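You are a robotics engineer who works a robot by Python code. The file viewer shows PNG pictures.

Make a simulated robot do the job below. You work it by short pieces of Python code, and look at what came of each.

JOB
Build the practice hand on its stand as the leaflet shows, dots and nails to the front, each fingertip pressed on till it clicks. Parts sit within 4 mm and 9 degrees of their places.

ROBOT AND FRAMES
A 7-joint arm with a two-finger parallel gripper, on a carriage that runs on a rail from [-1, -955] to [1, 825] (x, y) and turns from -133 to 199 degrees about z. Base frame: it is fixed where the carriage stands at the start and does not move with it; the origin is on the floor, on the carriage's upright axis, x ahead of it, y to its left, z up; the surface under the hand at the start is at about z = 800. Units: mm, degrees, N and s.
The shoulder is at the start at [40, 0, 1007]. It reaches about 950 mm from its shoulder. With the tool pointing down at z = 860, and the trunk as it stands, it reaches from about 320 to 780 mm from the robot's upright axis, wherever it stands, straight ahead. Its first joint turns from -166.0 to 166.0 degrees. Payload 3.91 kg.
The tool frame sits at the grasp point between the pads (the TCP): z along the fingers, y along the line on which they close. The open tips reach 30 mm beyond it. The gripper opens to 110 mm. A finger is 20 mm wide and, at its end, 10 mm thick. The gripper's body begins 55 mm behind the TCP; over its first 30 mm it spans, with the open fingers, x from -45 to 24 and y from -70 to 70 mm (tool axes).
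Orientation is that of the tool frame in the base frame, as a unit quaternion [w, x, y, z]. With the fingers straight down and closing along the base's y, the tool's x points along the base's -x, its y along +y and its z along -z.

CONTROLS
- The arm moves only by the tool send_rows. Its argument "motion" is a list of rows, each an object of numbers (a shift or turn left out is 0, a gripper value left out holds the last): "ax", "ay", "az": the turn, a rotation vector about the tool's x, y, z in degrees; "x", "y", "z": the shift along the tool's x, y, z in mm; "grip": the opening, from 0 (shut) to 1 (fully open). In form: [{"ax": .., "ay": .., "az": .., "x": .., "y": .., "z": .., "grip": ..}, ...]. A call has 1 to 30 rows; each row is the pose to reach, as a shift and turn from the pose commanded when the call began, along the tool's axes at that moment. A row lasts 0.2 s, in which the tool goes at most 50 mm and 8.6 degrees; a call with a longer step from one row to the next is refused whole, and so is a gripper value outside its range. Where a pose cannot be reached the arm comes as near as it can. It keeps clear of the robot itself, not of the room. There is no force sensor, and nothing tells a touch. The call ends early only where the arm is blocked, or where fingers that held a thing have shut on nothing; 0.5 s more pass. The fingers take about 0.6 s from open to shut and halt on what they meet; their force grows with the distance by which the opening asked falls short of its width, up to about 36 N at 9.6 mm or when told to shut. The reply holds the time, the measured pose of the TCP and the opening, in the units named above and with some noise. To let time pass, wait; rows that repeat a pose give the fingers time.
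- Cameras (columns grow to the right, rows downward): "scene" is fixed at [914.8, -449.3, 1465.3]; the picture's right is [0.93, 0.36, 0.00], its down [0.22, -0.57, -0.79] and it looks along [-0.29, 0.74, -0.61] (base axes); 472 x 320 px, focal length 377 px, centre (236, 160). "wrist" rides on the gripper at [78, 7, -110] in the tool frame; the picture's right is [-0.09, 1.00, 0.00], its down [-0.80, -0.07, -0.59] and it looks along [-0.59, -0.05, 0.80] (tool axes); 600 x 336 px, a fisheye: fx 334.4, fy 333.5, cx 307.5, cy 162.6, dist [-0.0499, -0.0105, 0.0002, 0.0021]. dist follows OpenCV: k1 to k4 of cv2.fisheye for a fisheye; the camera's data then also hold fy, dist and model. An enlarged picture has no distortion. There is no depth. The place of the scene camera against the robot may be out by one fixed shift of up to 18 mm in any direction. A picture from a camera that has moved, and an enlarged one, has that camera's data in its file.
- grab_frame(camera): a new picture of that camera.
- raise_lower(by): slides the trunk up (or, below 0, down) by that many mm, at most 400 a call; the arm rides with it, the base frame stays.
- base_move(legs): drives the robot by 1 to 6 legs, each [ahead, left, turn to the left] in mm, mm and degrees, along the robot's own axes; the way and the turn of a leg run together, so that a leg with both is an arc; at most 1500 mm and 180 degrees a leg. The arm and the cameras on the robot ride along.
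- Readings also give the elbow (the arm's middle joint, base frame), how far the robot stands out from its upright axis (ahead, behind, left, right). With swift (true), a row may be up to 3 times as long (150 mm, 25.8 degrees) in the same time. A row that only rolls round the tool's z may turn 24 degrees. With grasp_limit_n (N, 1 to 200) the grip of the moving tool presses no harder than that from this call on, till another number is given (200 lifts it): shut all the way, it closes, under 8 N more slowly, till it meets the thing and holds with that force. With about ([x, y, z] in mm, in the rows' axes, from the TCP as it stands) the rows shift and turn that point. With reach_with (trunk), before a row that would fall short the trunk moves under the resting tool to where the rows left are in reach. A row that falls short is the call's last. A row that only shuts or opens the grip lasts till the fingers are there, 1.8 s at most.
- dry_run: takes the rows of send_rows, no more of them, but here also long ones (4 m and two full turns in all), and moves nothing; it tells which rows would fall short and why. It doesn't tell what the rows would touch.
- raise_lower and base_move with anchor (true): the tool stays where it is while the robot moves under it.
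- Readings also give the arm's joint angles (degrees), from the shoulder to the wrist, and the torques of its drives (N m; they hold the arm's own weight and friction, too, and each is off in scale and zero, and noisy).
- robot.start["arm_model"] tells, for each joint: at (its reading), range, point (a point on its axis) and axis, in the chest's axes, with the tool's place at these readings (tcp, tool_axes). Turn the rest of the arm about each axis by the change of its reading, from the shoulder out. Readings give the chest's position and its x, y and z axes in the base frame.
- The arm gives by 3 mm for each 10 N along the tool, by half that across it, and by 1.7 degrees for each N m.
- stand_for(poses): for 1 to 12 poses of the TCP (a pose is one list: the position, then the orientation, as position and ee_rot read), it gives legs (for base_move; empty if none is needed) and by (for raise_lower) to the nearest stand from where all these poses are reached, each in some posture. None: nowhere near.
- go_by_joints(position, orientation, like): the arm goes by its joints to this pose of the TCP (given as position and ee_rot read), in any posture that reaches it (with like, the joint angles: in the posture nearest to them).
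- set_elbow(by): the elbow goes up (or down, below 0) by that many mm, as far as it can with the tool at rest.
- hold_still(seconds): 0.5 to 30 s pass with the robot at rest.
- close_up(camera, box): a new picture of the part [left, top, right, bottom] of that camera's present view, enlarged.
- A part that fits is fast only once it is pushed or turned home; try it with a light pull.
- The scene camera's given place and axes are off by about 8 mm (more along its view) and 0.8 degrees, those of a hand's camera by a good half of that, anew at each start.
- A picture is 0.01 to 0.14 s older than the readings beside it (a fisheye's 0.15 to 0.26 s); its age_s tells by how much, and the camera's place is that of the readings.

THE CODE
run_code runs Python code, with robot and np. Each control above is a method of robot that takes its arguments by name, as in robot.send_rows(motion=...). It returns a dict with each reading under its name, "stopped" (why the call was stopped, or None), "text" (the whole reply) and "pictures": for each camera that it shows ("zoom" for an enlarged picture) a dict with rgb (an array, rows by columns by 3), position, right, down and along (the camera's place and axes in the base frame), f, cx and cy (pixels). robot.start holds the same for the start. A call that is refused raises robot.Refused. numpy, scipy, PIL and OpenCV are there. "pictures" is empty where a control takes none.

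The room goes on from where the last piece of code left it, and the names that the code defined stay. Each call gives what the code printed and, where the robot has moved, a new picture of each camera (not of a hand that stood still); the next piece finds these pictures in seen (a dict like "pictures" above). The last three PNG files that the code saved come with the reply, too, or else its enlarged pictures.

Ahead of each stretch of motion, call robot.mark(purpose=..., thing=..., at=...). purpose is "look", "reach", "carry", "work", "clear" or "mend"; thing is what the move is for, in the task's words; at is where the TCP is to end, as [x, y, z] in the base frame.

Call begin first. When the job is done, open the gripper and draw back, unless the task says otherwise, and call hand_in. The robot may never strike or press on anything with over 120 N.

Request:
begin()

```text
The code runs in /workdir/runs/start0.
clock: 0.0
position: [400.4, 28.6, 1115.3]
ee_rot: [0.0, -0.001, 1.0, 0.0]
grip_width: 109.7
joint angles: [-4.3, -4.8, 0.2, 111.7, 0.0, 73.1, 4.5]
joint torques: [-0.41, -5.8, 0.09, -11.68, -0.04, 0.08, 0.05]
elbow: [46.9, 1.2, 1390.7]
trunk travel left (down, up): [-452.0, 138.0]
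robot x, y, heading: [1.9, -1.9, -0.1]
stands out: [445.0, 209.0, 1035.0, 1166.0]
chest position: [-0.2, 1.0, 1007.8]
chest axes: [[1.0, 0.0, 0.0], [0.0, 1.0, 0.0], [0.0, 0.0, 1.0]]
at 0 s; pictures: scene, wrist
```

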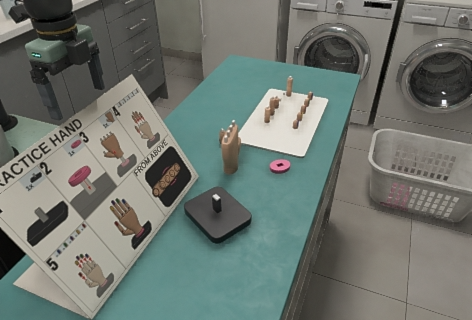

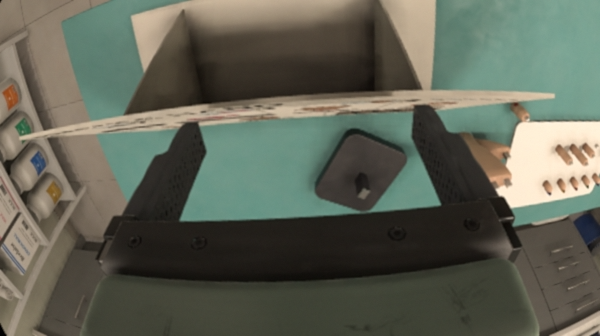

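```python
print(robot.start.keys())
print(robot.start['arm_model'])
from PIL import Image
import cv2
def zoom(cam, box, name=None):
    r = robot.close_up(camera=cam, box=box)
    p = r['pictures']['zoom']
    if name: Image.fromarray(p['rgb']).save(name)
    return p
p=zoom('scene',[0,70,200,320],'a.png')
print(p['rgb'].shape, {k:v for k,v in p.items() if k!='rgb'})
p=zoom('scene',[170,60,340,250],'b.png')
```

```text
dict_keys(['stopped', 'text', 'clock', 'position', 'ee_rot', 'grip_width', 'joint angles', 'joint torques', 'elbow', 'trunk travel left (down, up)', 'robot x, y, heading', 'stands out', 'chest position', 'chest axes', 'pictures', 'arm_model'])
{'at': [-4.31, -4.76, 0.24, 111.65, 0.02, 73.1, 4.54], 'range': [[-164.0, 164.0], [-84.0, 118.0], [-147.0, 147.0], [2.0, 147.0], [-164.0, 164.0], [-115.0, 115.0], [-172.0, 172.0]], 'point': [[40.0, 0.0, -160.0], [40.0, 0.0, 0.0], [30.6, -0.7, 113.6], [46.1, 0.6, 381.8], [166.9, 10.2, 384.5], [400.4, 28.8, 313.4], [400.4, 28.8, 243.4]], 'axis': [[0.0, 0.0, -1.0], [-0.0751, 0.9972, 0.0], [-0.0828, -0.0062, 0.9965], [-0.0793, 0.9969, -0.0003], [0.9539, 0.0758, -0.2906], [-0.0792, 0.9969, 0.0], [0.0001, 0.0, -1.0]], 'slides': [False, False, False, False, False, False, False], 'tcp': [400.4, 28.8, 108.4], 'tool_axes': [[-1.0, -0.0001, -0.0001], [-0.0001, 1.0, 0.0], [0.0001, 0.0, -1.0]]}
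(320, 472, 3) {'position': array([ 914.8, -449.3, 1465.3]), 'right': array([0.9313, 0.3642, 0.    ]), 'down': array([ 0.223 , -0.5701, -0.7907]), 'along': array([-0.288 ,  0.7364, -0.6122]), 'f': 482.7, 'cx': 302.1, 'cy': 115.2, 'age_s': 0.117}
at 0 s; pictures: a.png, b.png
```

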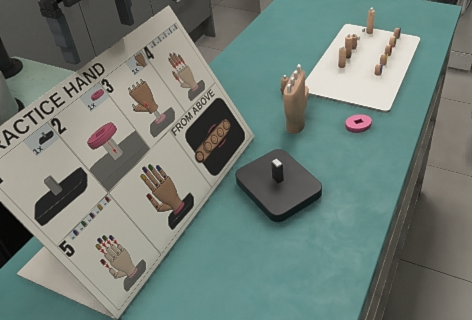

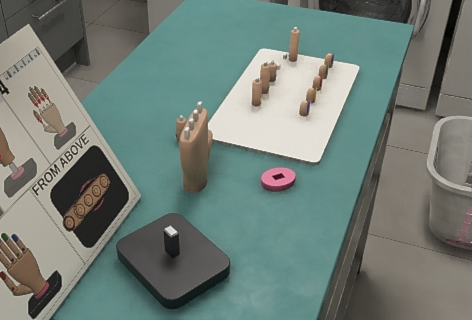

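```python
def mosaic(cam, box, S=6):
    # scene camera mosaic at S x
    l,t,r,b = box
    W,H = 472,320
    tw,th = W/S,H/S
    out = np.zeros((int((b-t)*S),int((r-l)*S),3),np.float32); wt=np.zeros(out.shape[:2],np.float32)
    xs = np.arange(l, r, tw-2); ys=np.arange(t,b,th-2)
    for y in ys:
        for x in xs:
            x0=min(x,W-tw); y0=min(y,H-th)
            p=zoom(cam,[float(x0),float(y0),float(x0+tw),float(y0+th)])
            s=p['f']/377.0
            # zoom px u -> original px: (u-cx)/s+236
            M=np.array([[S/s,0,(236-p['cx']/s-l)*S],[0,S/s,(160-p['cy']/s-t)*S]])
            im=cv2.warpAffine(p['rgb'].astype(np.float32),M,(out.shape[1],out.shape[0]),flags=cv2.INTER_LINEAR)
            m=cv2.warpAffine(np.ones(p['rgb'].shape[:2],np.float32),M,(out.shape[1],out.shape[0]),flags=cv2.INTER_LINEAR)
            out+=im; wt+=m
    return (out/np.maximum(wt,1e-3)[...,None]).clip(0,255).astype(np.uint8)
print(robot.start['pictures']['scene']['f'],robot.start['pictures']['scene']['cx'])
print({k:v for k,v in robot.start['pictures']['wrist'].items() if k!='rgb'})
leaf=mosaic('scene',[0,70,205,320])
Image.fromarray(leaf).save('leaf.png')
parts=mosaic('scene',[175,65,340,250])
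Image.fromarray(parts).save('parts.png')
```

```text
377.1 236.0
{'position': array([ 323. ,   35.5, 1225.2]), 'right': array([ 8.720e-02,  9.962e-01, -1.000e-04]), 'down': array([ 0.8007, -0.07  ,  0.595 ]), 'along': array([ 0.5927, -0.0519, -0.8038]), 'f': 334.4, 'cx': 307.5, 'cy': 162.6, 'fy': 333.5, 'dist': array([-0.0499, -0.0105,  0.0002,  0.0021]), 'model': 'fisheye', 'age_s': 0.223}
at 0 s; pictures: leaf.png, parts.png
```

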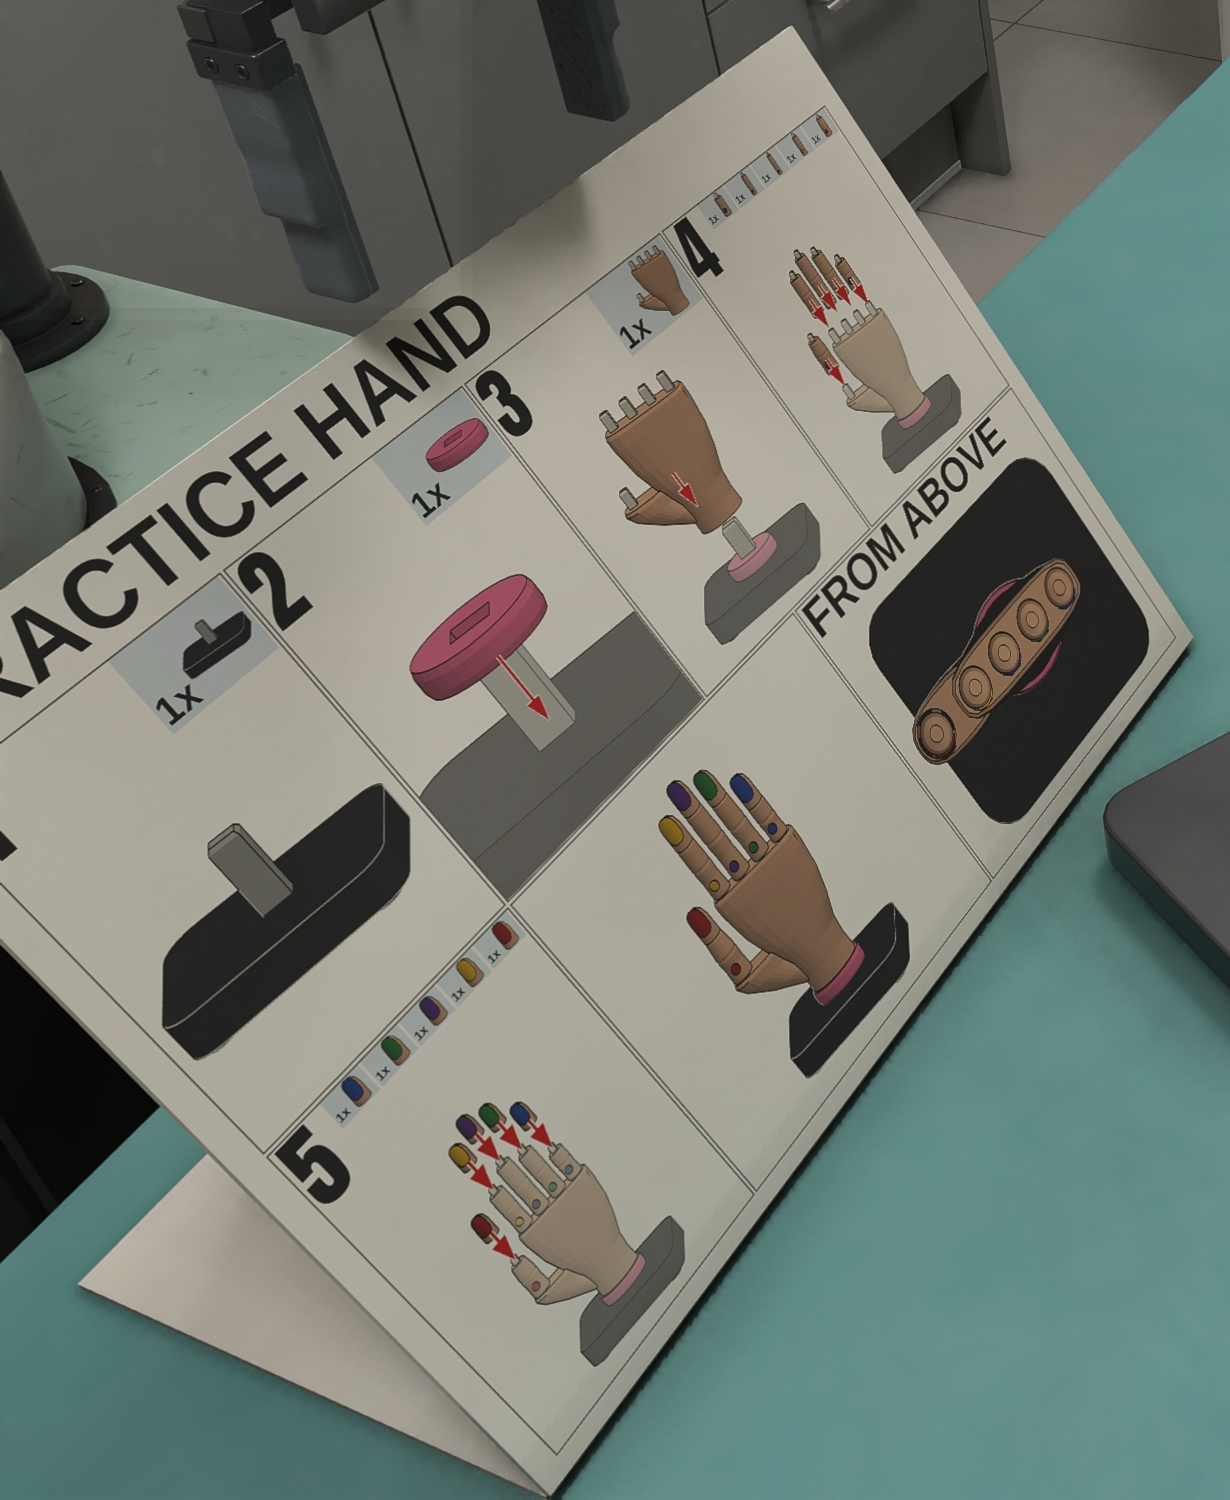

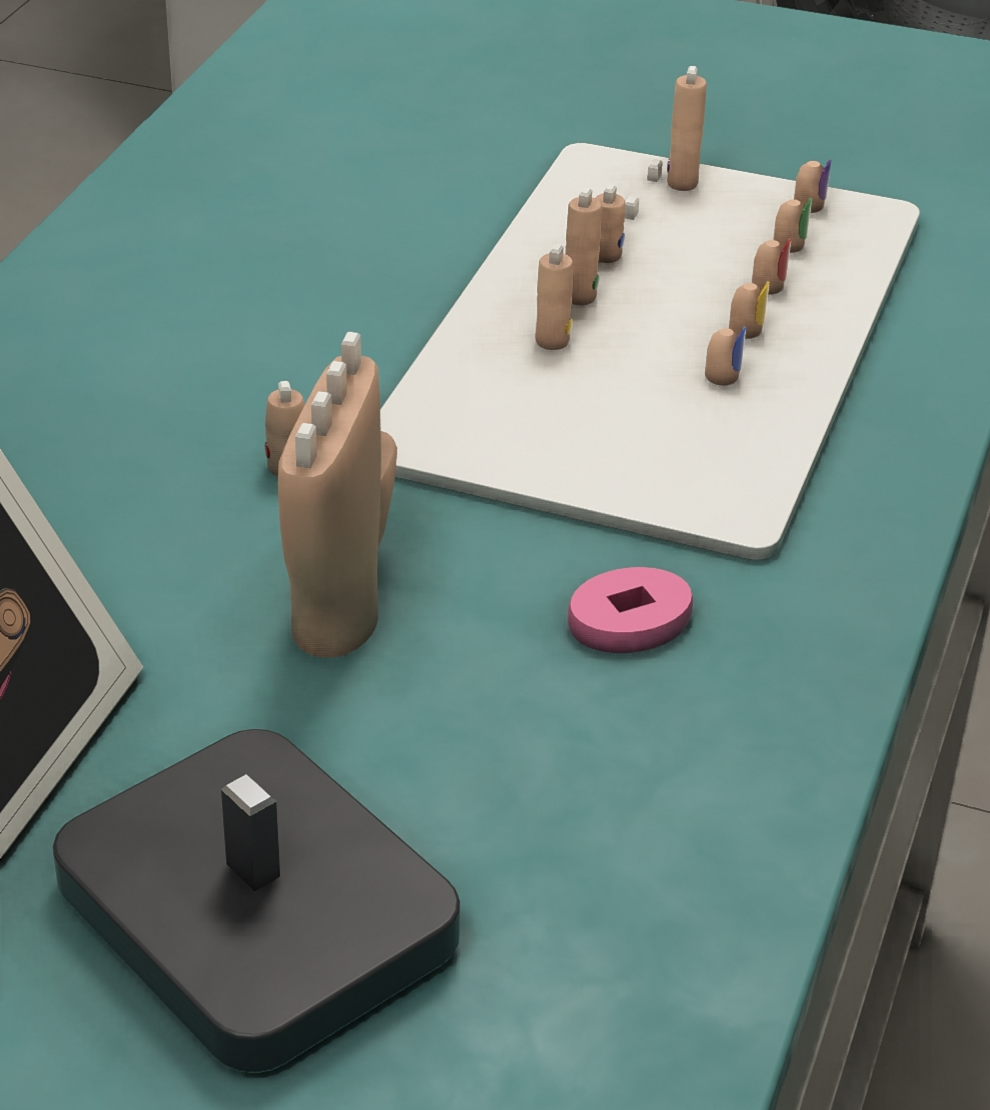

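```python
src=np.float32([[225,570],[826,106],[1176,636],[753,1193]])
# frame: columns at 0,1,2,3,4 of top row; bottom row has 3 panels
src=np.float32([[225,570],[826,106],[1176,636],[557,1452]])
dst=np.float32([[400,100],[1600,100],[1600,1100],[0,1100]])
Hh=cv2.getPerspectiveTransform(src,dst)
Image.fromarray(cv2.warpPerspective(leaf,Hh,(1650,1150),flags=cv2.INTER_CUBIC)).save('leafr.png')
p=zoom('wrist',[300,115,420,225],'a.png'); print(p['rgb'].shape,{k:v for k,v in p.items() if k!='rgb'})
p=zoom('wrist',[450,90,600,215],'b.png'); print(p['rgb'].shape,{k:v for k,v in p.items() if k!='rgb'})
```

```text
(600, 600, 3) {'position': array([ 323. ,   35.5, 1225.2]), 'right': array([ 8.720e-02,  9.962e-01, -1.000e-04]), 'down': array([ 0.8007, -0.07  ,  0.595 ]), 'along': array([ 0.5927, -0.0519, -0.8038]), 'f': 1579.9, 'cx': 35.8, 'cy': 261.7, 'age_s': 0.223}
(600, 600, 3) {'position': array([ 323. ,   35.5, 1225.2]), 'right': array([ 8.720e-02,  9.962e-01, -1.000e-04]), 'down': array([ 0.8007, -0.07  ,  0.595 ]), 'along': array([ 0.5927, -0.0519, -0.8038]), 'f': 666.5, 'cx': -306.3, 'cy': 332.6, 'age_s': 0.223}
at 0 s; pictures: leafr.png, a.png, b.png
```

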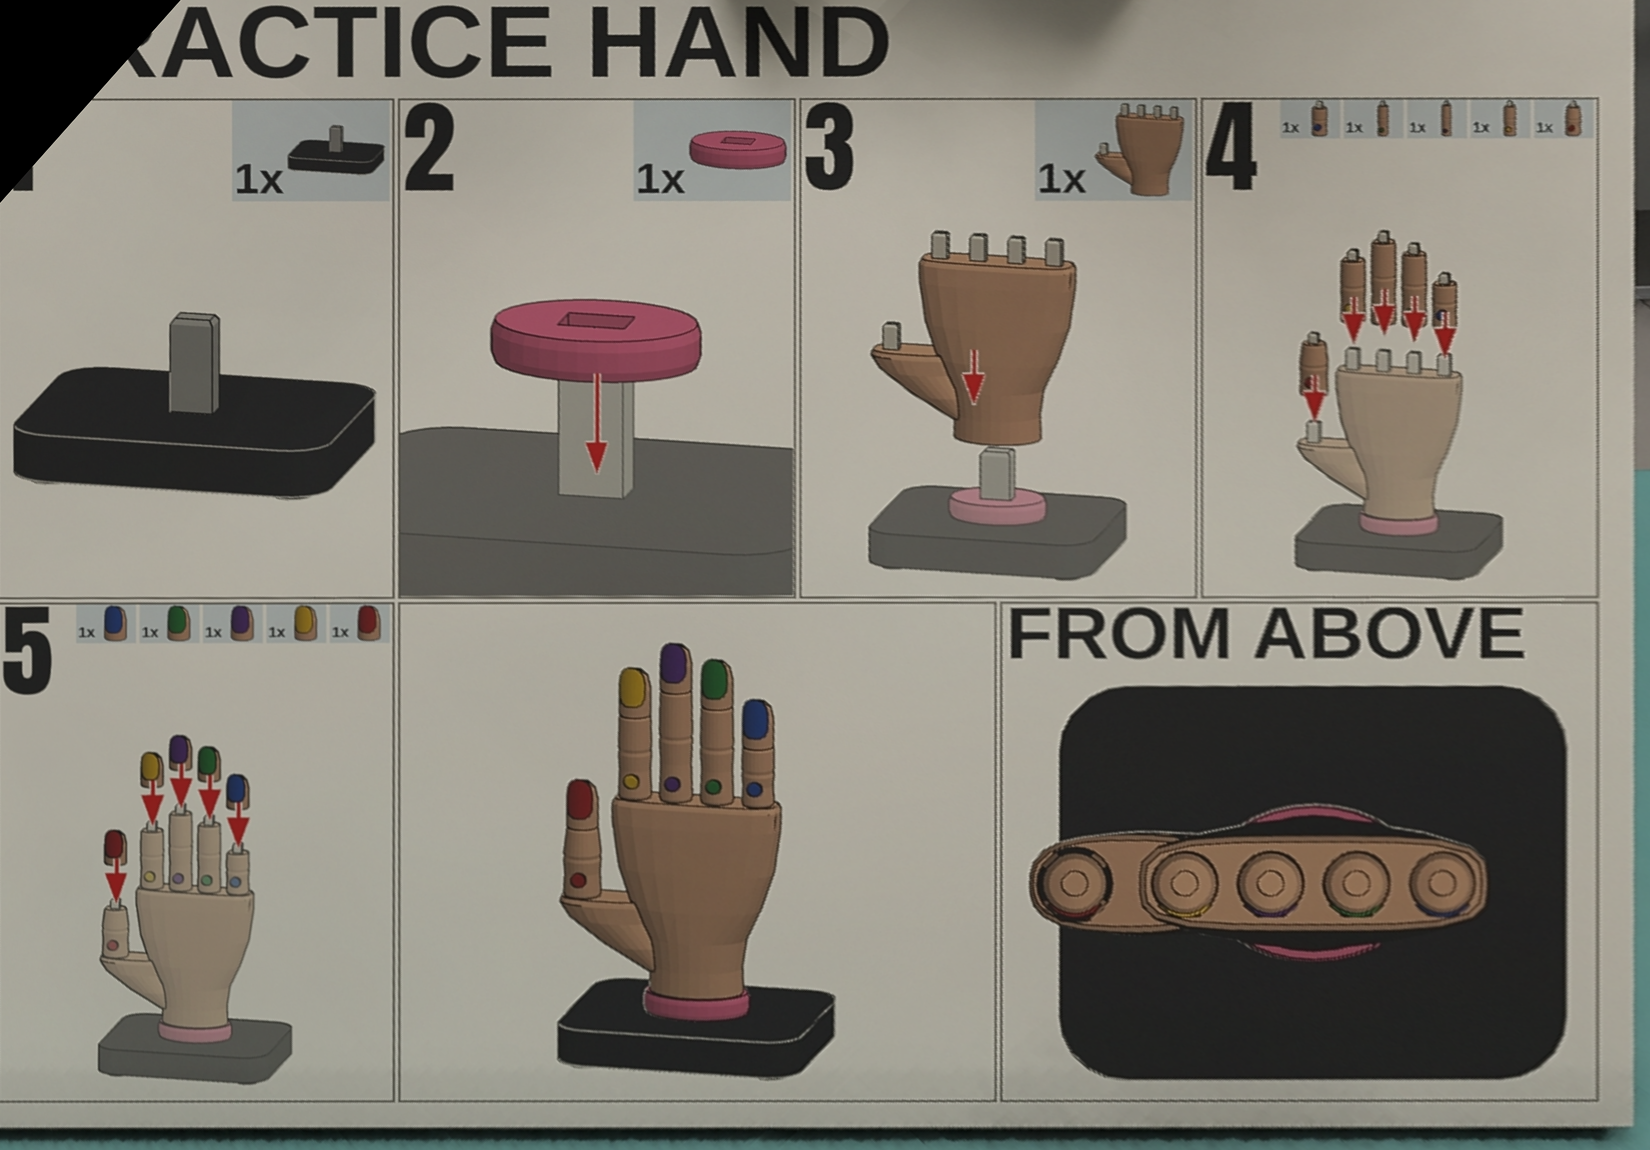

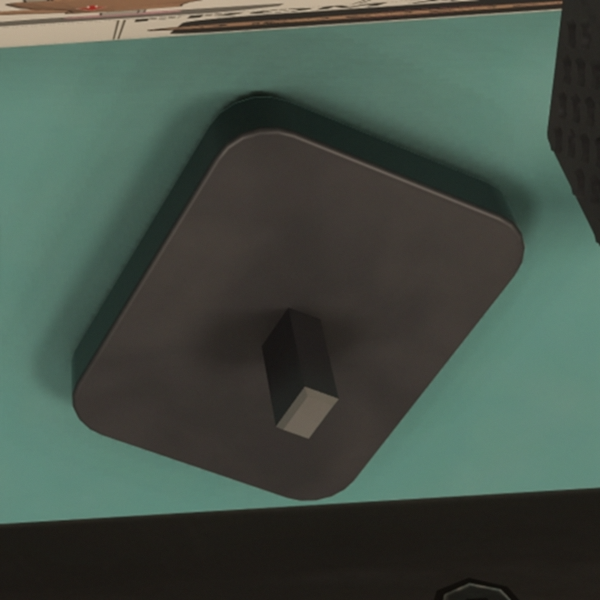

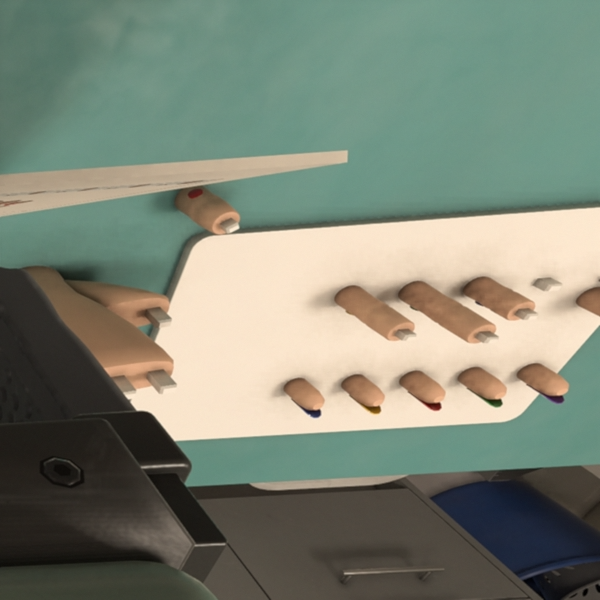

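```python
from scipy.spatial.transform import Rotation as Rot
from scipy.optimize import least_squares
np.set_printoptions(precision=2,suppress=True,linewidth=160)
def ray(p,u,v):
    d=np.array(p['along'])+np.array(p['right'])*(u-p['cx'])/p['f']+np.array(p['down'])*(v-p['cy'])/p['f']
    return np.array(p['position'],float), d/np.linalg.norm(d)
def onz(p,u,v,z):
    o,d=ray(p,u,v); return o+d*(z-o[2])/d[2]
def proj(p,X):
    X=np.asarray(X,float)-p['position']
    x=X@p['right'];y=X@p['down'];z=X@p['along']
    if p.get('model')=='fisheye':
        r=np.hypot(x,y);th=np.arctan2(r,z);k=p['dist']
        td=th*(1+k[0]*th**2+k[1]*th**4+k[2]*th**6+k[3]*th**8)
        return np.stack([p['cx']+p['f']*td*x/r,p['cy']+p['fy']*td*y/r],-1)
    return np.stack([p['cx']+p['f']*x/z,p['cy']+p['f']*y/z],-1)
def tri(*obs):
    A=np.zeros((3,3));b=np.zeros(3)
    for p,u,v in obs:
        o,d=ray(p,u,v);M=np.eye(3)-np.outer(d,d);A+=M;b+=M@o
    X=np.linalg.solve(A,b)
    e=[np.linalg.norm(np.cross(X-ray(p,u,v)[0],ray(p,u,v)[1])) for p,u,v in obs]
    return X,np.array(e)
S0=robot.start['pictures']['scene']
def mcam(box,S=6):
    c={k:v for k,v in S0.items() if k!='rgb'}
    c['f']=377.0*S; c['cx']=(236-box[0])*S; c['cy']=(160-box[1])*S
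    return c
PM=mcam([175,65,340,250]); PM['rgb']=parts
LM=mcam([0,70,205,320]); LM['rgb']=leaf
wa=zoom('wrist',[300,115,420,225]); wb=zoom('wrist',[450,90,600,215])
print('post top',tri((PM,249,792),(wa,308,412)))
print('red finger top',tri((PM,285,385),(wb,235,227)))
print('yellow top',tri((PM,557,250),(wb,411,334)))
print('green top',tri((PM,587,193),(wb,493,337)))
print('blue top',tri((PM,611,189),(wb,533,314)))
print('palm index peg',tri((PM,352,337),(wb,168,388)))
for n,(u,v) in dict(stand=(255,1060),palm=(334,630),ring=(630,620),red=(283,468),trayA=(770,558),trayB=(918,215),trayC=(575,150)).items():
    print(n,onz(PM,u,v,800))
print('leaf corner top',tri((LM,792,27),(wb,347,155)))
print('leaf bottom',onz(LM,1190,650,800),onz(LM,550,1497,800),onz(LM,80,1284,800))
```

```text
post top (array([646.89,  96.41, 882.2 ]), array([11.01, 11.01]))
red finger top (array([547.78, 361.08, 869.27]), array([16.92, 16.92]))
yellow top (array([636.96, 506.39, 879.01]), array([19.49, 19.49]))
green top (array([638.26, 553.76, 886.62]), array([20.21, 20.21]))
blue top (array([638.81, 600.21, 865.29]), array([20.71, 20.71]))
palm index peg (array([607.62, 298.96, 944.71]), array([16.95, 16.95]))
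stand [672.46  55.97 800.  ]
palm [604.56 303.16 800.  ]
ring [730.56 360.36 800.  ]
red [531.43 414.71 800.  ]
trayA [780.37 430.98 800.  ]
trayB [784.32 797.52 800.  ]
trayC [566.9  802.86 800.  ]
leaf corner top (array([ 401.22,  195.59, 1083.39]), array([15.7, 15.7]))
leaf bottom [536.26 238.12 800.  ] [ 528.15 -199.29  800.  ] [ 331.54 -194.72  800.  ]
at 0 s; pictures: 033_zoom.png, 034_zoom.png
```

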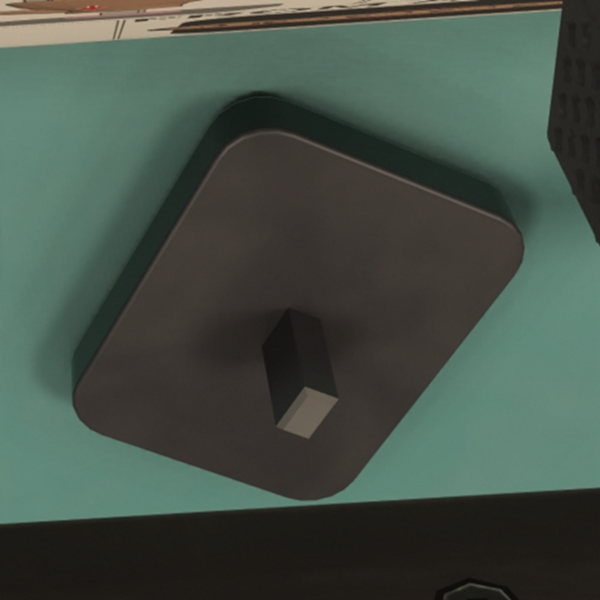

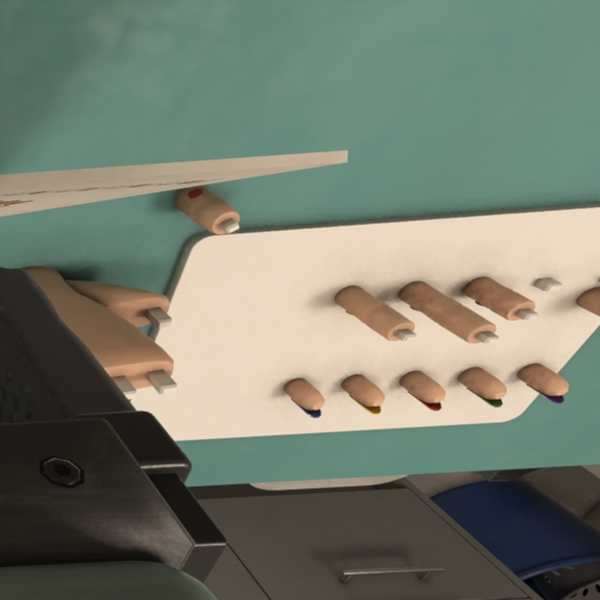

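```python
r=robot.grab_frame(camera='wrist'); print(r.keys()); print(r['text'])
for i in range(4):
    r=robot.grab_frame(camera='wrist'); print(r['pictures']['wrist']['position'], r['pictures']['wrist']['along']*1000, r.get('position'), r.get('clock'))
print([m for m in dir(robot) if not m.startswith('_')])
fl=zoom('wrist',[125,110,225,210],'a.png'); fr=zoom('wrist',[395,95,495,195],'b.png')
print(fl['f'],fr['f'])
g=mosaic('scene',[0,0,130,130]); Image.fromarray(g).save('c.png'); GM=mcam([0,0,130,130]); GM['rgb']=g
print(robot.dry_run(motion=[dict(x=-200,z=-30)])['text'])
```

```text
dict_keys(['stopped', 'text', 'taken', 'pictures'])
taken
[ 323.    35.5 1225.2] [ 592.7  -51.9 -803.8] None None
[ 323.    35.5 1225.2] [ 592.7  -51.9 -803.8] None None
[ 323.    35.5 1225.2] [ 592.7  -51.9 -803.8] None None
[ 323.    35.5 1225.2] [ 592.7  -51.9 -803.8] None None
['Refused', 'start']
1600.7 1554.4
every row is in reach
at 0 s; pictures: scene, wrist, a.png, b.png, c.png
```

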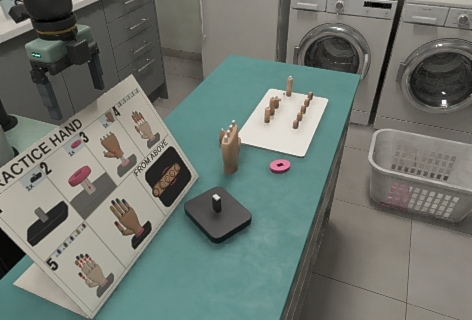

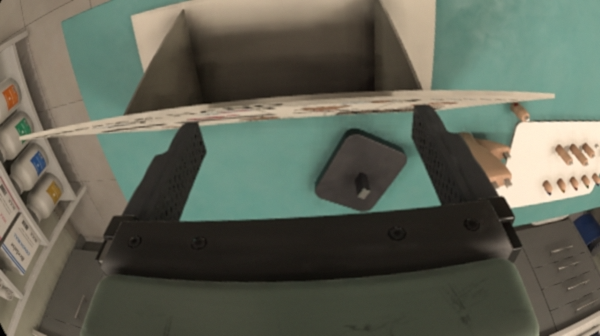

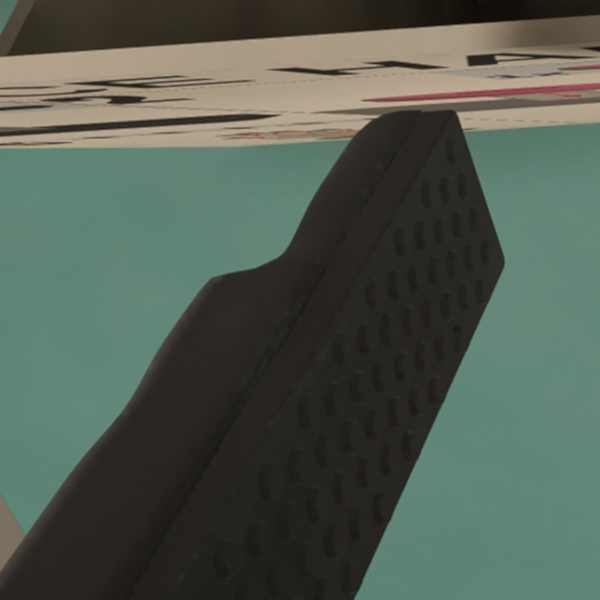

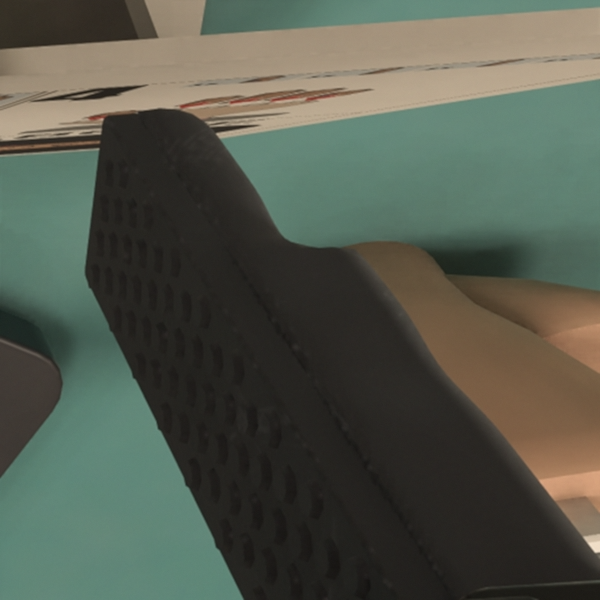

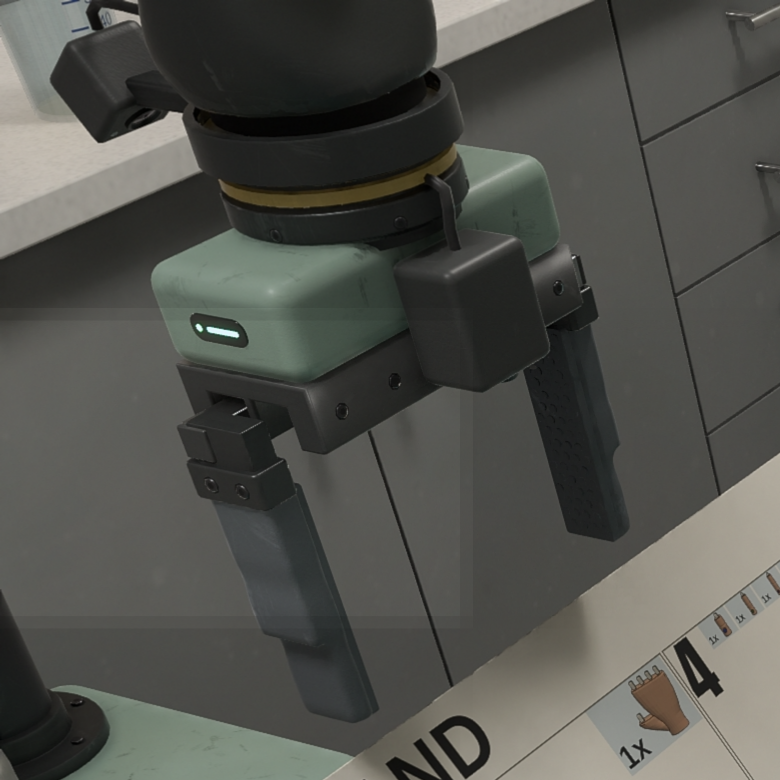

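```python
def camR(p):
    M=np.stack([p['right'],p['down'],p['along']],1).astype(float)
    U,_,Vt=np.linalg.svd(M); return U@Vt
def q2R(q): return Rot.from_quat([q[1],q[2],q[3],q[0]]).as_matrix()
def nrm(p,u,v): return np.array([(u-p['cx'])/p['f'],(v-p['cy'])/p['f']])
def corr(p,d):
    R=camR(p); q=dict(p); q['position']=np.array(p['position'])+R@d[:3]
    R2=R@Rot.from_rotvec(np.radians(d[3:])).as_matrix()
    q['right'],q['down'],q['along']=R2.T; return q
tcp0=np.array([400.4,28.6,1115.3]); R0=np.diag([-1.,1,-1])
T=lambda x:tcp0+R0@np.array(x,float)
known=[('w',fl,457,112,T([10,-55,30])),('w',fl,505,263,T([-10,-55,30])),('w',fr,104,117,T([10,55,30])),('w',fr,85,273,T([-10,55,30])),
       ('s',GM,567,532,T([10,55,30])),('s',GM,613,542,T([-10,55,30])),('s',GM,378,711,T([-10,-55,30]))]
for c,p,u,v,X in known: print(c,u,v,proj(p,X))
shared={'post':((PM,249,792),(wa,308,412)),'red':((PM,285,385),(wb,235,227)),'yel':((PM,557,250),(wb,411,334)),'grn':((PM,587,193),(wb,493,337)),
'blu':((PM,611,189),(wb,533,314)),'idx':((PM,352,337),(wb,168,388)),'leaf':((LM,792,27),(wb,347,157))}
def res(x):
    dw,ds=x[:6],x[6:12]; r=list(dw/[3,3,3,.3,.3,.3])+list(ds/[10,10,12,.6,.6,.6])
    for c,p,u,v,X in known:
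        r+=list((proj(corr(p,dw if c=='w' else ds),X)-[u,v])/(4 if c=='w' else 3))
    for i,(k,(a,b)) in enumerate(shared.items()):
        X=x[12+3*i:15+3*i]
        r+=list((proj(corr(a[0],ds),X)-a[1:])/2)+list((proj(corr(b[0],dw),X)-b[1:])/2)
    return np.array(r)
x0=np.concatenate([np.zeros(12)]+[tri(*v)[0] for v in shared.values()])
s=least_squares(res,x0); DW,DS=s.x[:6],s.x[6:12]; print(DW,DS,s.cost); print(s.fun)
for i,k in enumerate(shared): print(k,s.x[12+3*i:15+3*i])
P=corr(PM,DS)
print('red base',tri((P,283,465),(corr(wb,DW),190,198)), 'stand corner', tri((P,255,730),(corr(wa,DW),520,240)))
```

```text
w 457 112 [430.19  57.95]
w 505 263 [487.47 229.18]
w 104 117 [139.76  58.64]
w 85 273 [115.63 237.33]
s 567 532 [558.26 609.43]
s 613 542 [606.54 619.9 ]
s 378 711 [379.95 785.72]
[ 0.19 -3.59 -8.53  0.01  0.1   0.08] [-4.23  9.04 23.34 -0.96 -0.49 -0.13] 13.273910822865465
[ 0.06 -1.2  -2.84  0.04  0.35  0.28 -0.42  0.9   1.95 -1.6  -0.81 -0.21 -0.6  -1.15  0.62  1.02  0.07 -1.28 -0.29  1.2  -0.79 -0.09  0.39  0.1   0.67 -0.57
  0.02 -0.02 -0.02 -0.01  0.02 -0.03 -0.03 -0.03  0.03 -0.07 -0.06 -0.06  0.02 -0.07 -0.05 -0.05  0.04 -0.12 -0.09 -0.1  -0.21  0.43  0.44  0.4  -0.2   0.4
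  0.2   0.18]
post [645.86  91.86 868.65]
red [542.32 362.52 850.36]
yel [629.27 502.87 864.51]
grn [629.86 548.97 872.64]
blu [630.   594.96 851.17]
idx [603.09 297.15 930.07]
leaf [ 396.24  200.48 1063.69]
red base (array([541.93, 359.17, 807.11]), array([0.77, 0.77])) stand corner (array([615.59, 162.61, 828.6 ]), array([0.54, 0.54]))
at 0 s; pictures: none, as the robot has not moved
```

```python
def ortho(p,c,z,half,s=6,ang=0):
    # top view: picture right = +y, down = +x (for ang=0)
    n=int(2*half*s); j,i=np.meshgrid(np.arange(n),np.arange(n))
    a=np.radians(ang); dx=(i+.5)/s-half; dy=(j+.5)/s-half
    X=np.stack([c[0]+dx*np.cos(a)-dy*np.sin(a),c[1]+dx*np.sin(a)+dy*np.cos(a),np.full(i.shape,z,float)],-1)
    uv=(proj(p,X)-0.5).astype(np.float32)
    return cv2.remap(p['rgb'],uv[...,0],uv[...,1],cv2.INTER_CUBIC)
def ang(a,b): return np.degrees(np.arctan2(b[1]-a[1],b[0]-a[0]))
h=[onz(P,*q,817) for q in [(607,595),(643,586),(656,601),(619,612)]]
print('ring hole',np.array(h),np.mean(h,0),ang(h[0],h[1]),ang(h[3],h[2]))
a,b=onz(P,65,868,828),onz(P,215,1022,828); print('stand edge',a,b,ang(a,b))
a,b=onz(P,288,742,828),onz(P,445,883,828); print('stand edge',a,b,ang(a,b))
pg=[onz(P,*q,930) for q in [(306,428),(322,397),(337,366),(352,337)]]; print(np.array(pg),ang(pg[0],pg[3]))
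Wb=corr(wb,DW)
for n,a,b in [('blue',(727,332),(317,404)),('yel',(750,287),(376,400)),('red',(772,243),(436,396)),('grn',(794,203),(499,393)),('pur',(814,164),(561,389))]:
    print(n,tri((P,*a),(Wb,*b)))
print('purple finger base',onz(P,683,182,812), 'pegs',onz(P,654,178,812),onz(P,631,216,812))
Image.fromarray(ortho(P,(650,400),815,420,1.3)).save('a.png')
def pose(x,y,z,psi):
    a=np.radians(psi); R=np.array([[np.cos(a),np.sin(a),0],[np.sin(a),-np.cos(a),0],[0,0,-1]])
    q=Rot.from_matrix(R).as_quat(); return [float(x),float(y),float(z),float(q[3]),float(q[0]),float(q[1]),float(q[2])]
print(robot.stand_for(poses=[pose(720,320,835,220),pose(646,92,860,145),pose(605,260,920,100),pose(646,92,1020,145)])['text'])
print(robot.stand_for(poses=[pose(730,690,845,270),pose(680,70,1060,145)])['text'])
```

```text
ring hole [[717.76 309.12 817.  ]
 [730.61 320.9  817.  ]
 [738.8  313.01 817.  ]
 [726.   299.9  817.  ]] [728.29 310.73 817.  ] 42.51421129912158 45.69340388042299
stand edge [580.02  66.96 828.  ] [663.18  20.62 828.  ] -29.12618974430399
stand edge [630.29 160.93 828.  ] [714.82 112.18 828.  ] -29.975605817280393
[[610.86 230.28 930.  ]
 [608.39 252.53 930.  ]
 [605.45 275.49 930.  ]
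 [602.96 297.93 930.  ]] 96.65390619048796
blue (array([718.92, 500.82, 838.14]), array([0.38, 0.38]))
yel (array([718.98, 546.05, 837.94]), array([0.51, 0.51]))
red (array([718.96, 591.65, 838.12]), array([0.91, 0.91]))
grn (array([719.66, 638.62, 837.89]), array([0.26, 0.26]))
pur (array([719.79, 684.96, 837.79]), array([0.36, 0.36]))
purple finger base [647.46 685.66 812.  ] pegs [630.85 684.11 812.  ] [631.   637.96 812.  ]
legs: [[0.2, 148.7, 0.0]]
by: 100.0
legs: None
by: None
at 0 s; pictures: scene, wrist, a.png
```

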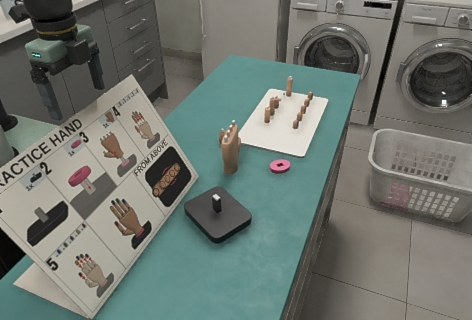

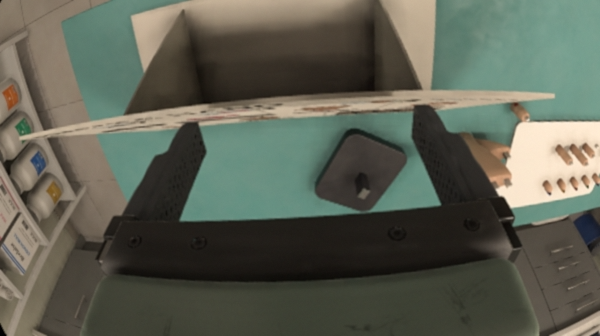

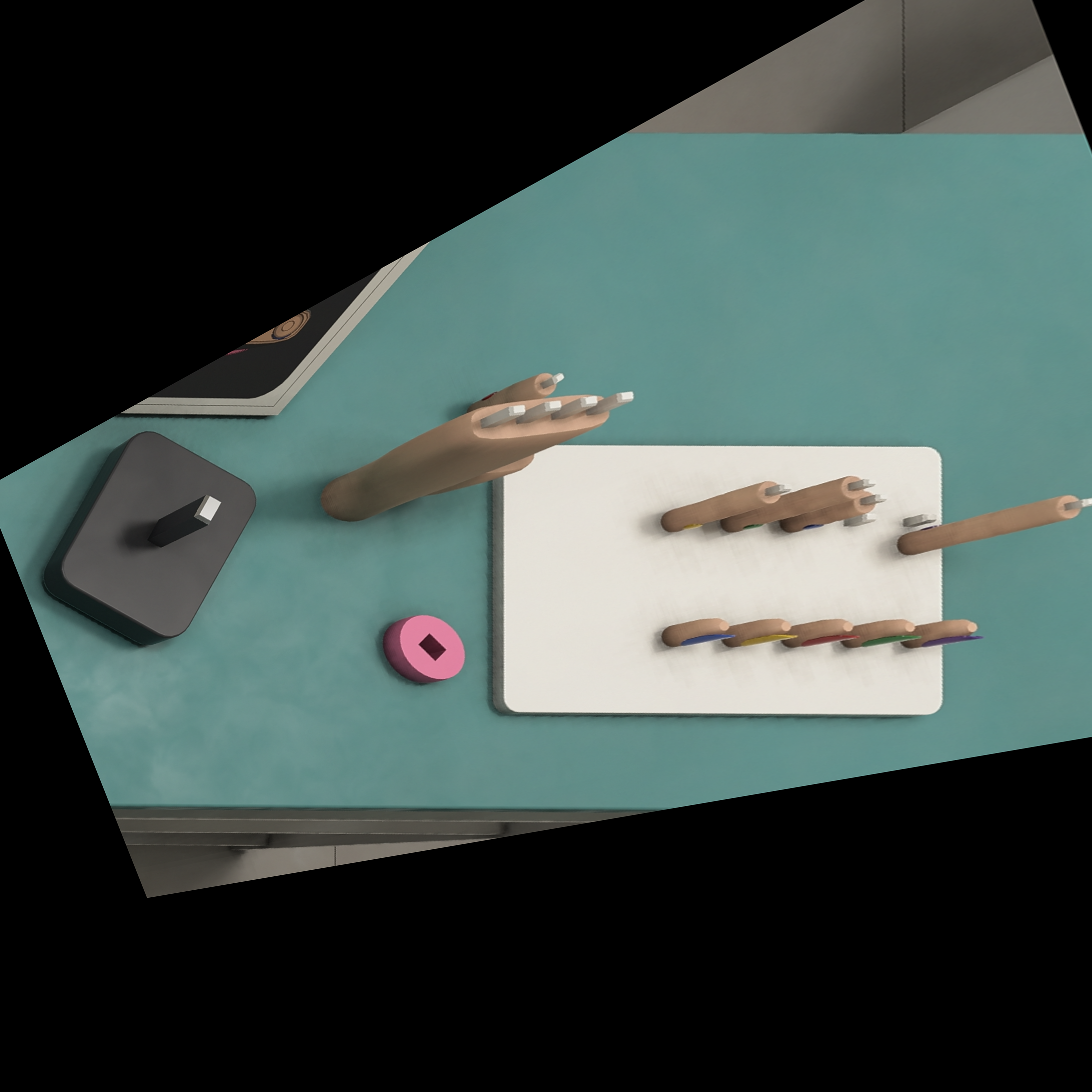

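```python
import time
SN={}; LOG=[]
last=robot.start
def snap(name,rows=(0,80,150),cols=(0,84,168,250,332,416,500)):
    tiles=[]
    for y in rows:
        for x in cols:
            try: tiles.append(zoom('wrist',[x,y,x+100,y+100]))
            except robot.Refused as e: print('ref',x,y,e)
    full=robot.grab_frame(camera='wrist')['pictures']['wrist']
    SN[name]=dict(tiles=tiles,full=full,rd={k:v for k,v in last.items() if k not in('pictures','text')},cam='w')
    return SN[name]
def ssnap(name,box):
    l,t,r,b=box; tw,th=472/6,320/6; tiles=[]
    for y in np.arange(t,max(b-6,t+1),th-6):
        for x in np.arange(l,max(r-6,l+1),tw-6):
            x0=float(np.clip(x,0,472-tw));y0=float(np.clip(y,0,320-th))
            tiles.append(zoom('scene',[x0,y0,x0+tw,y0+th]))
    SN[name]=dict(tiles=tiles,cam='s',rd={k:v for k,v in last.items() if k not in('pictures','text')})
def ccam(name):
    s=SN[name]; t=s['tiles'][0]
    c=corr({k:t[k] for k in('position','right','down','along')},DW if s['cam']=='w' else DS)
    if 'd' in s: c=corr(c,s['d'])
    return c
def sample(name,D):
    # D: directions in camera frame (h,w,3)
    s=SN[name]; out=np.zeros(D.shape,np.float32); wt=np.zeros(D.shape[:2],np.float32)
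    z=np.maximum(D[...,2],1e-6); a=D[...,0]/z; b=D[...,1]/z
    for t in s['tiles']:
        H,W=t['rgb'].shape[:2]
        u=(t['cx']+t['f']*a-0.5).astype(np.float32); v=(t['cy']+t['f']*b-0.5).astype(np.float32)
        w=np.clip(np.minimum(np.minimum(u,W-1-u),np.minimum(v,H-1-v))-1,0,60)*(t['f']/1000)**4
        if w.max()<=0: continue
        out+=cv2.remap(t['rgb'],u,v,cv2.INTER_CUBIC).astype(np.float32)*w[...,None]; wt+=w
    return (out/np.maximum(wt,1e-9)[...,None]).clip(0,255).astype(np.uint8)
def view(name,X,half,n=600,h=None):
    c=ccam(name); X=np.array(X,float); d=X-c['position']; L=np.linalg.norm(d); d/=L
    rt=np.cross(d,[0,0,1.]); rt/=np.linalg.norm(rt); dn=np.cross(d,rt); h=h or n
    v=dict(position=c['position'],right=rt,down=dn,along=d,f=n/2*L/half,cx=n/2,cy=h/2,name=name)
    j,i=np.meshgrid(np.arange(n)+.5,np.arange(h)+.5)
    v['M']=camR(c).T@np.stack([rt,dn,d],1)
    D=np.stack([(j-v['cx'])/v['f'],(i-v['cy'])/v['f'],np.ones_like(j)],-1)@v['M'].T
    v['rgb']=sample(name,D); return v
def save(n,*ims,cols=None):
    ims=[i['rgb'] if isinstance(i,dict) else i for i in ims]; cols=cols or len(ims)
    while len(ims)%cols: ims.append(np.zeros_like(ims[0]))
    Image.fromarray(np.vstack([np.hstack(ims[i:i+cols]) for i in range(0,len(ims),cols)])).save(n)
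t=time.time(); snap('w0'); print(time.time()-t)
ssnap('s0',[0,40,340,320]); print(time.time()-t)
print([round(x['f']) for x in SN['w0']['tiles']])
save('a.png',view('s0',[646,92,850],40),view('w0',[646,92,850],40),view('s0',[607,264,920],40),view('s0',[542,362,830],40),cols=2)
save('b.png',view('s0',[675,590,835],90,1200,1000))
```

```text
10.508764743804932
15.475259780883789
[313, 1091, 1519, 1689, 1560, 1186, 642, 741, 1314, 1758, 1938, 1812, 1408, 846, 731, 1304, 1751, 1930, 1805, 1397, 835]
at 0 s; pictures: a.png, b.png
```

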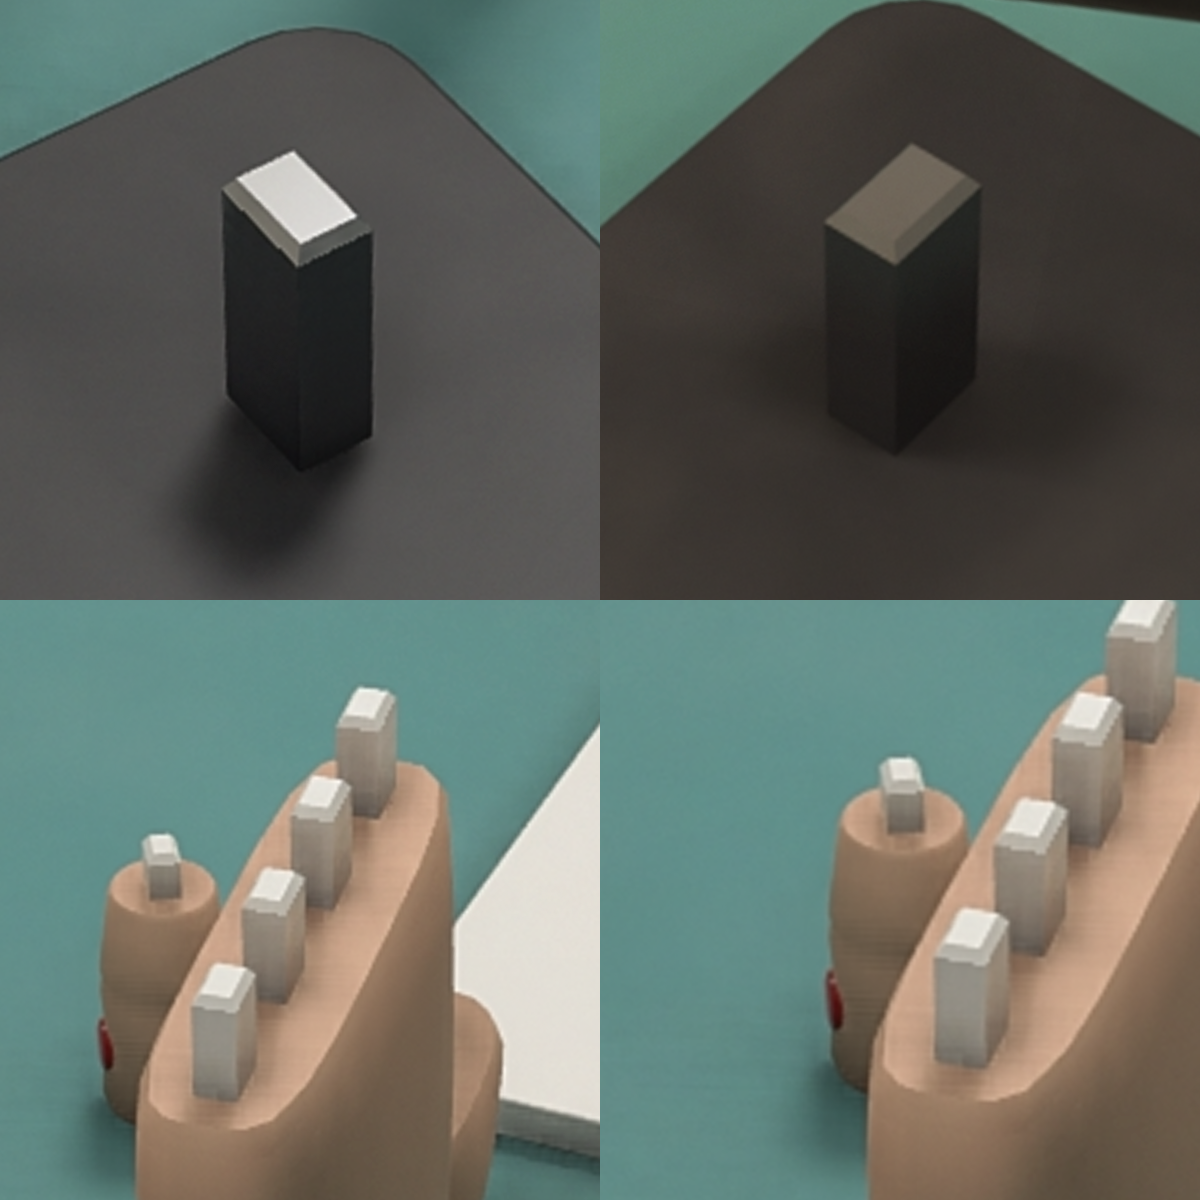

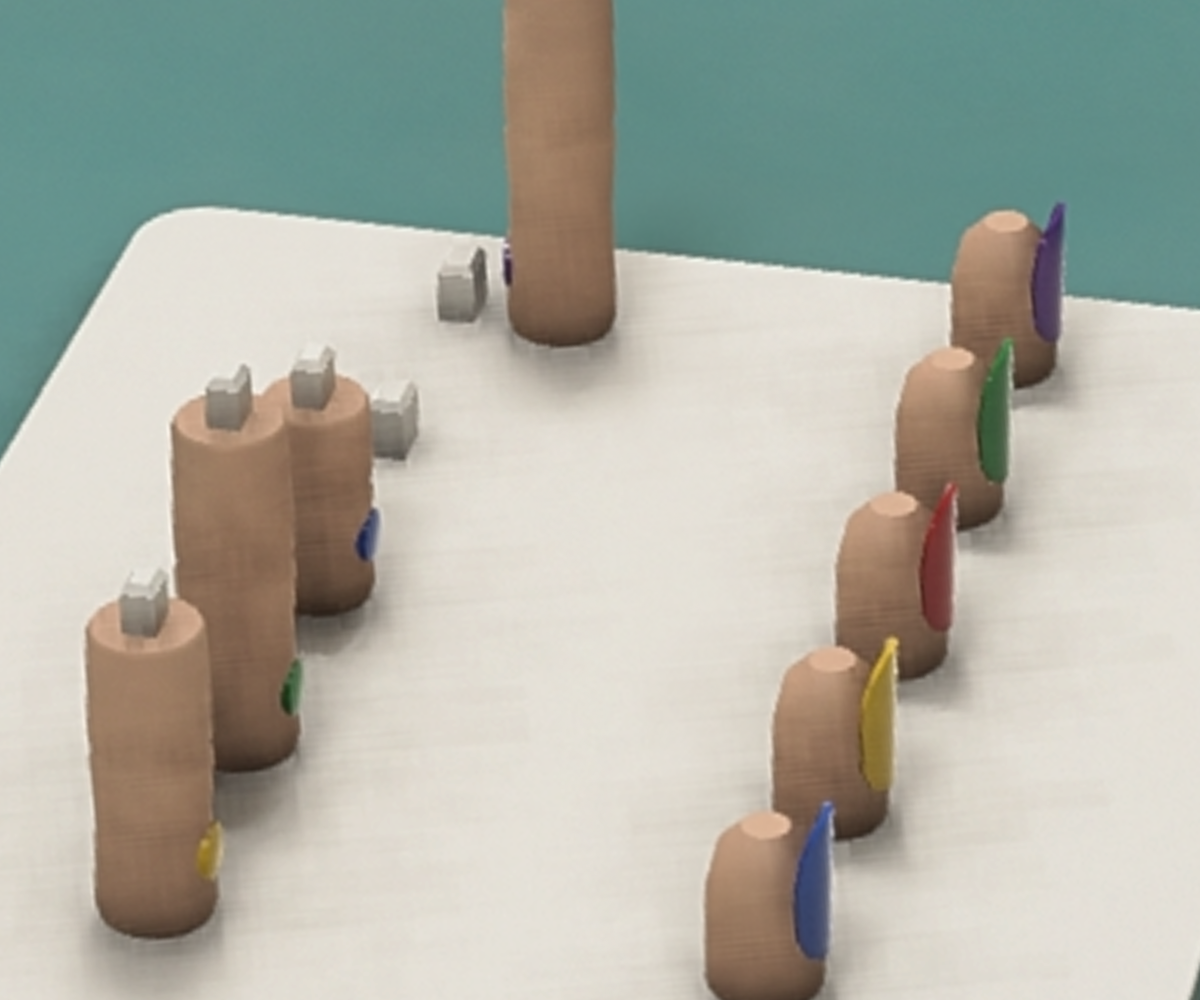

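```python
def rec(r,tag=''):
    global last
    last=r; LOG.append((tag,{k:v for k,v in r.items() if k not in('pictures','text')}))
    R=q2R(r['ee_rot'])
    print(tag,'t',r['clock'],'pos',r['position'],'psi %.2f'%(np.degrees(np.arctan2(R[1,0],R[0,0]))%360),'tilt',np.degrees(R[:2,2]),'grip',r['grip_width'],'stop',r['stopped'])
    print('   q',r['joint angles'],'tau',r['joint torques'],'elbow',r['elbow'])
    return r
robot.mark(purpose='reach',thing='pink cuff ring',at=[728,311,838])
rec(robot.raise_lower(by=120),'raise'); snap('w1'); ssnap('s1',[0,0,130,100])
rec(robot.base_move(legs=[[0,380,0]]),'base'); print(last['text']); snap('w2'); ssnap('s2',[100,0,240,100])
for n in('w0','w1','w2'): print({k:v for k,v in SN[n]['full'].items() if k in('position',)},SN[n]['full']['right']*1000,SN[n]['full']['along']*1000)
save('a.png',view('w2',[650,450,830],260,1200,900))
```

```text
raise t 2.0 pos [400.1, 27.7, 1234.8] psi 180.11 tilt [0. 0.] grip 109.7 stop None
   q [-3.6, -4.7, 0.9, 111.8, 0.1, 73.0, 4.5] tau [-0.91, -5.94, 0.1, -12.08, 0.01, 0.11, 0.05] elbow [46.5, 1.4, 1505.9]
base t 4.3 pos [401.0, 412.1, 1236.3] psi 180.11 tilt [ 0.   -0.11] grip 109.7 stop None
   q [-3.6, -4.8, 0.9, 111.7, 0.0, 73.1, 4.5] tau [0.24, -5.67, -0.05, -11.78, -0.09, 0.05, 0.05] elbow [45.7, 385.0, 1510.1]
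clock: 4.3
position: [401.0, 412.1, 1236.3]
ee_rot: [0.0, -0.001, 1.0, -0.001]
grip_width: 109.7
joint angles: [-3.6, -4.8, 0.9, 111.7, 0.0, 73.1, 4.5]
joint torques: [0.24, -5.67, -0.05, -11.78, -0.09, 0.05, 0.05]
elbow: [45.7, 385.0, 1510.1]
trunk travel left (down, up): [-572.0, 18.0]
robot x, y, heading: [-0.8, 381.2, 0.2]
stands out: [445.0, 209.0, 653.0, 1548.0]
chest position: [0.5, 382.7, 1127.1]
chest axes: [[1.0, 0.0015, 0.0], [-0.0015, 1.0, -0.0009], [0.0, 0.0009, 1.0]]
{'position': array([ 323. ,   35.5, 1225.2])} [ 87.2 996.2  -0.1] [ 592.7  -51.9 -803.8]
{'position': array([ 320.9,   34.5, 1344.1])} [ 88.7 996.1  -0.4] [ 592.1  -53.  -804.1]
{'position': array([ 323.2,  419. , 1344.9])} [ 86.3 996.3  -1.5] [ 592.1  -52.5 -804.2]
at 4 s; pictures: scene, wrist, a.png
```

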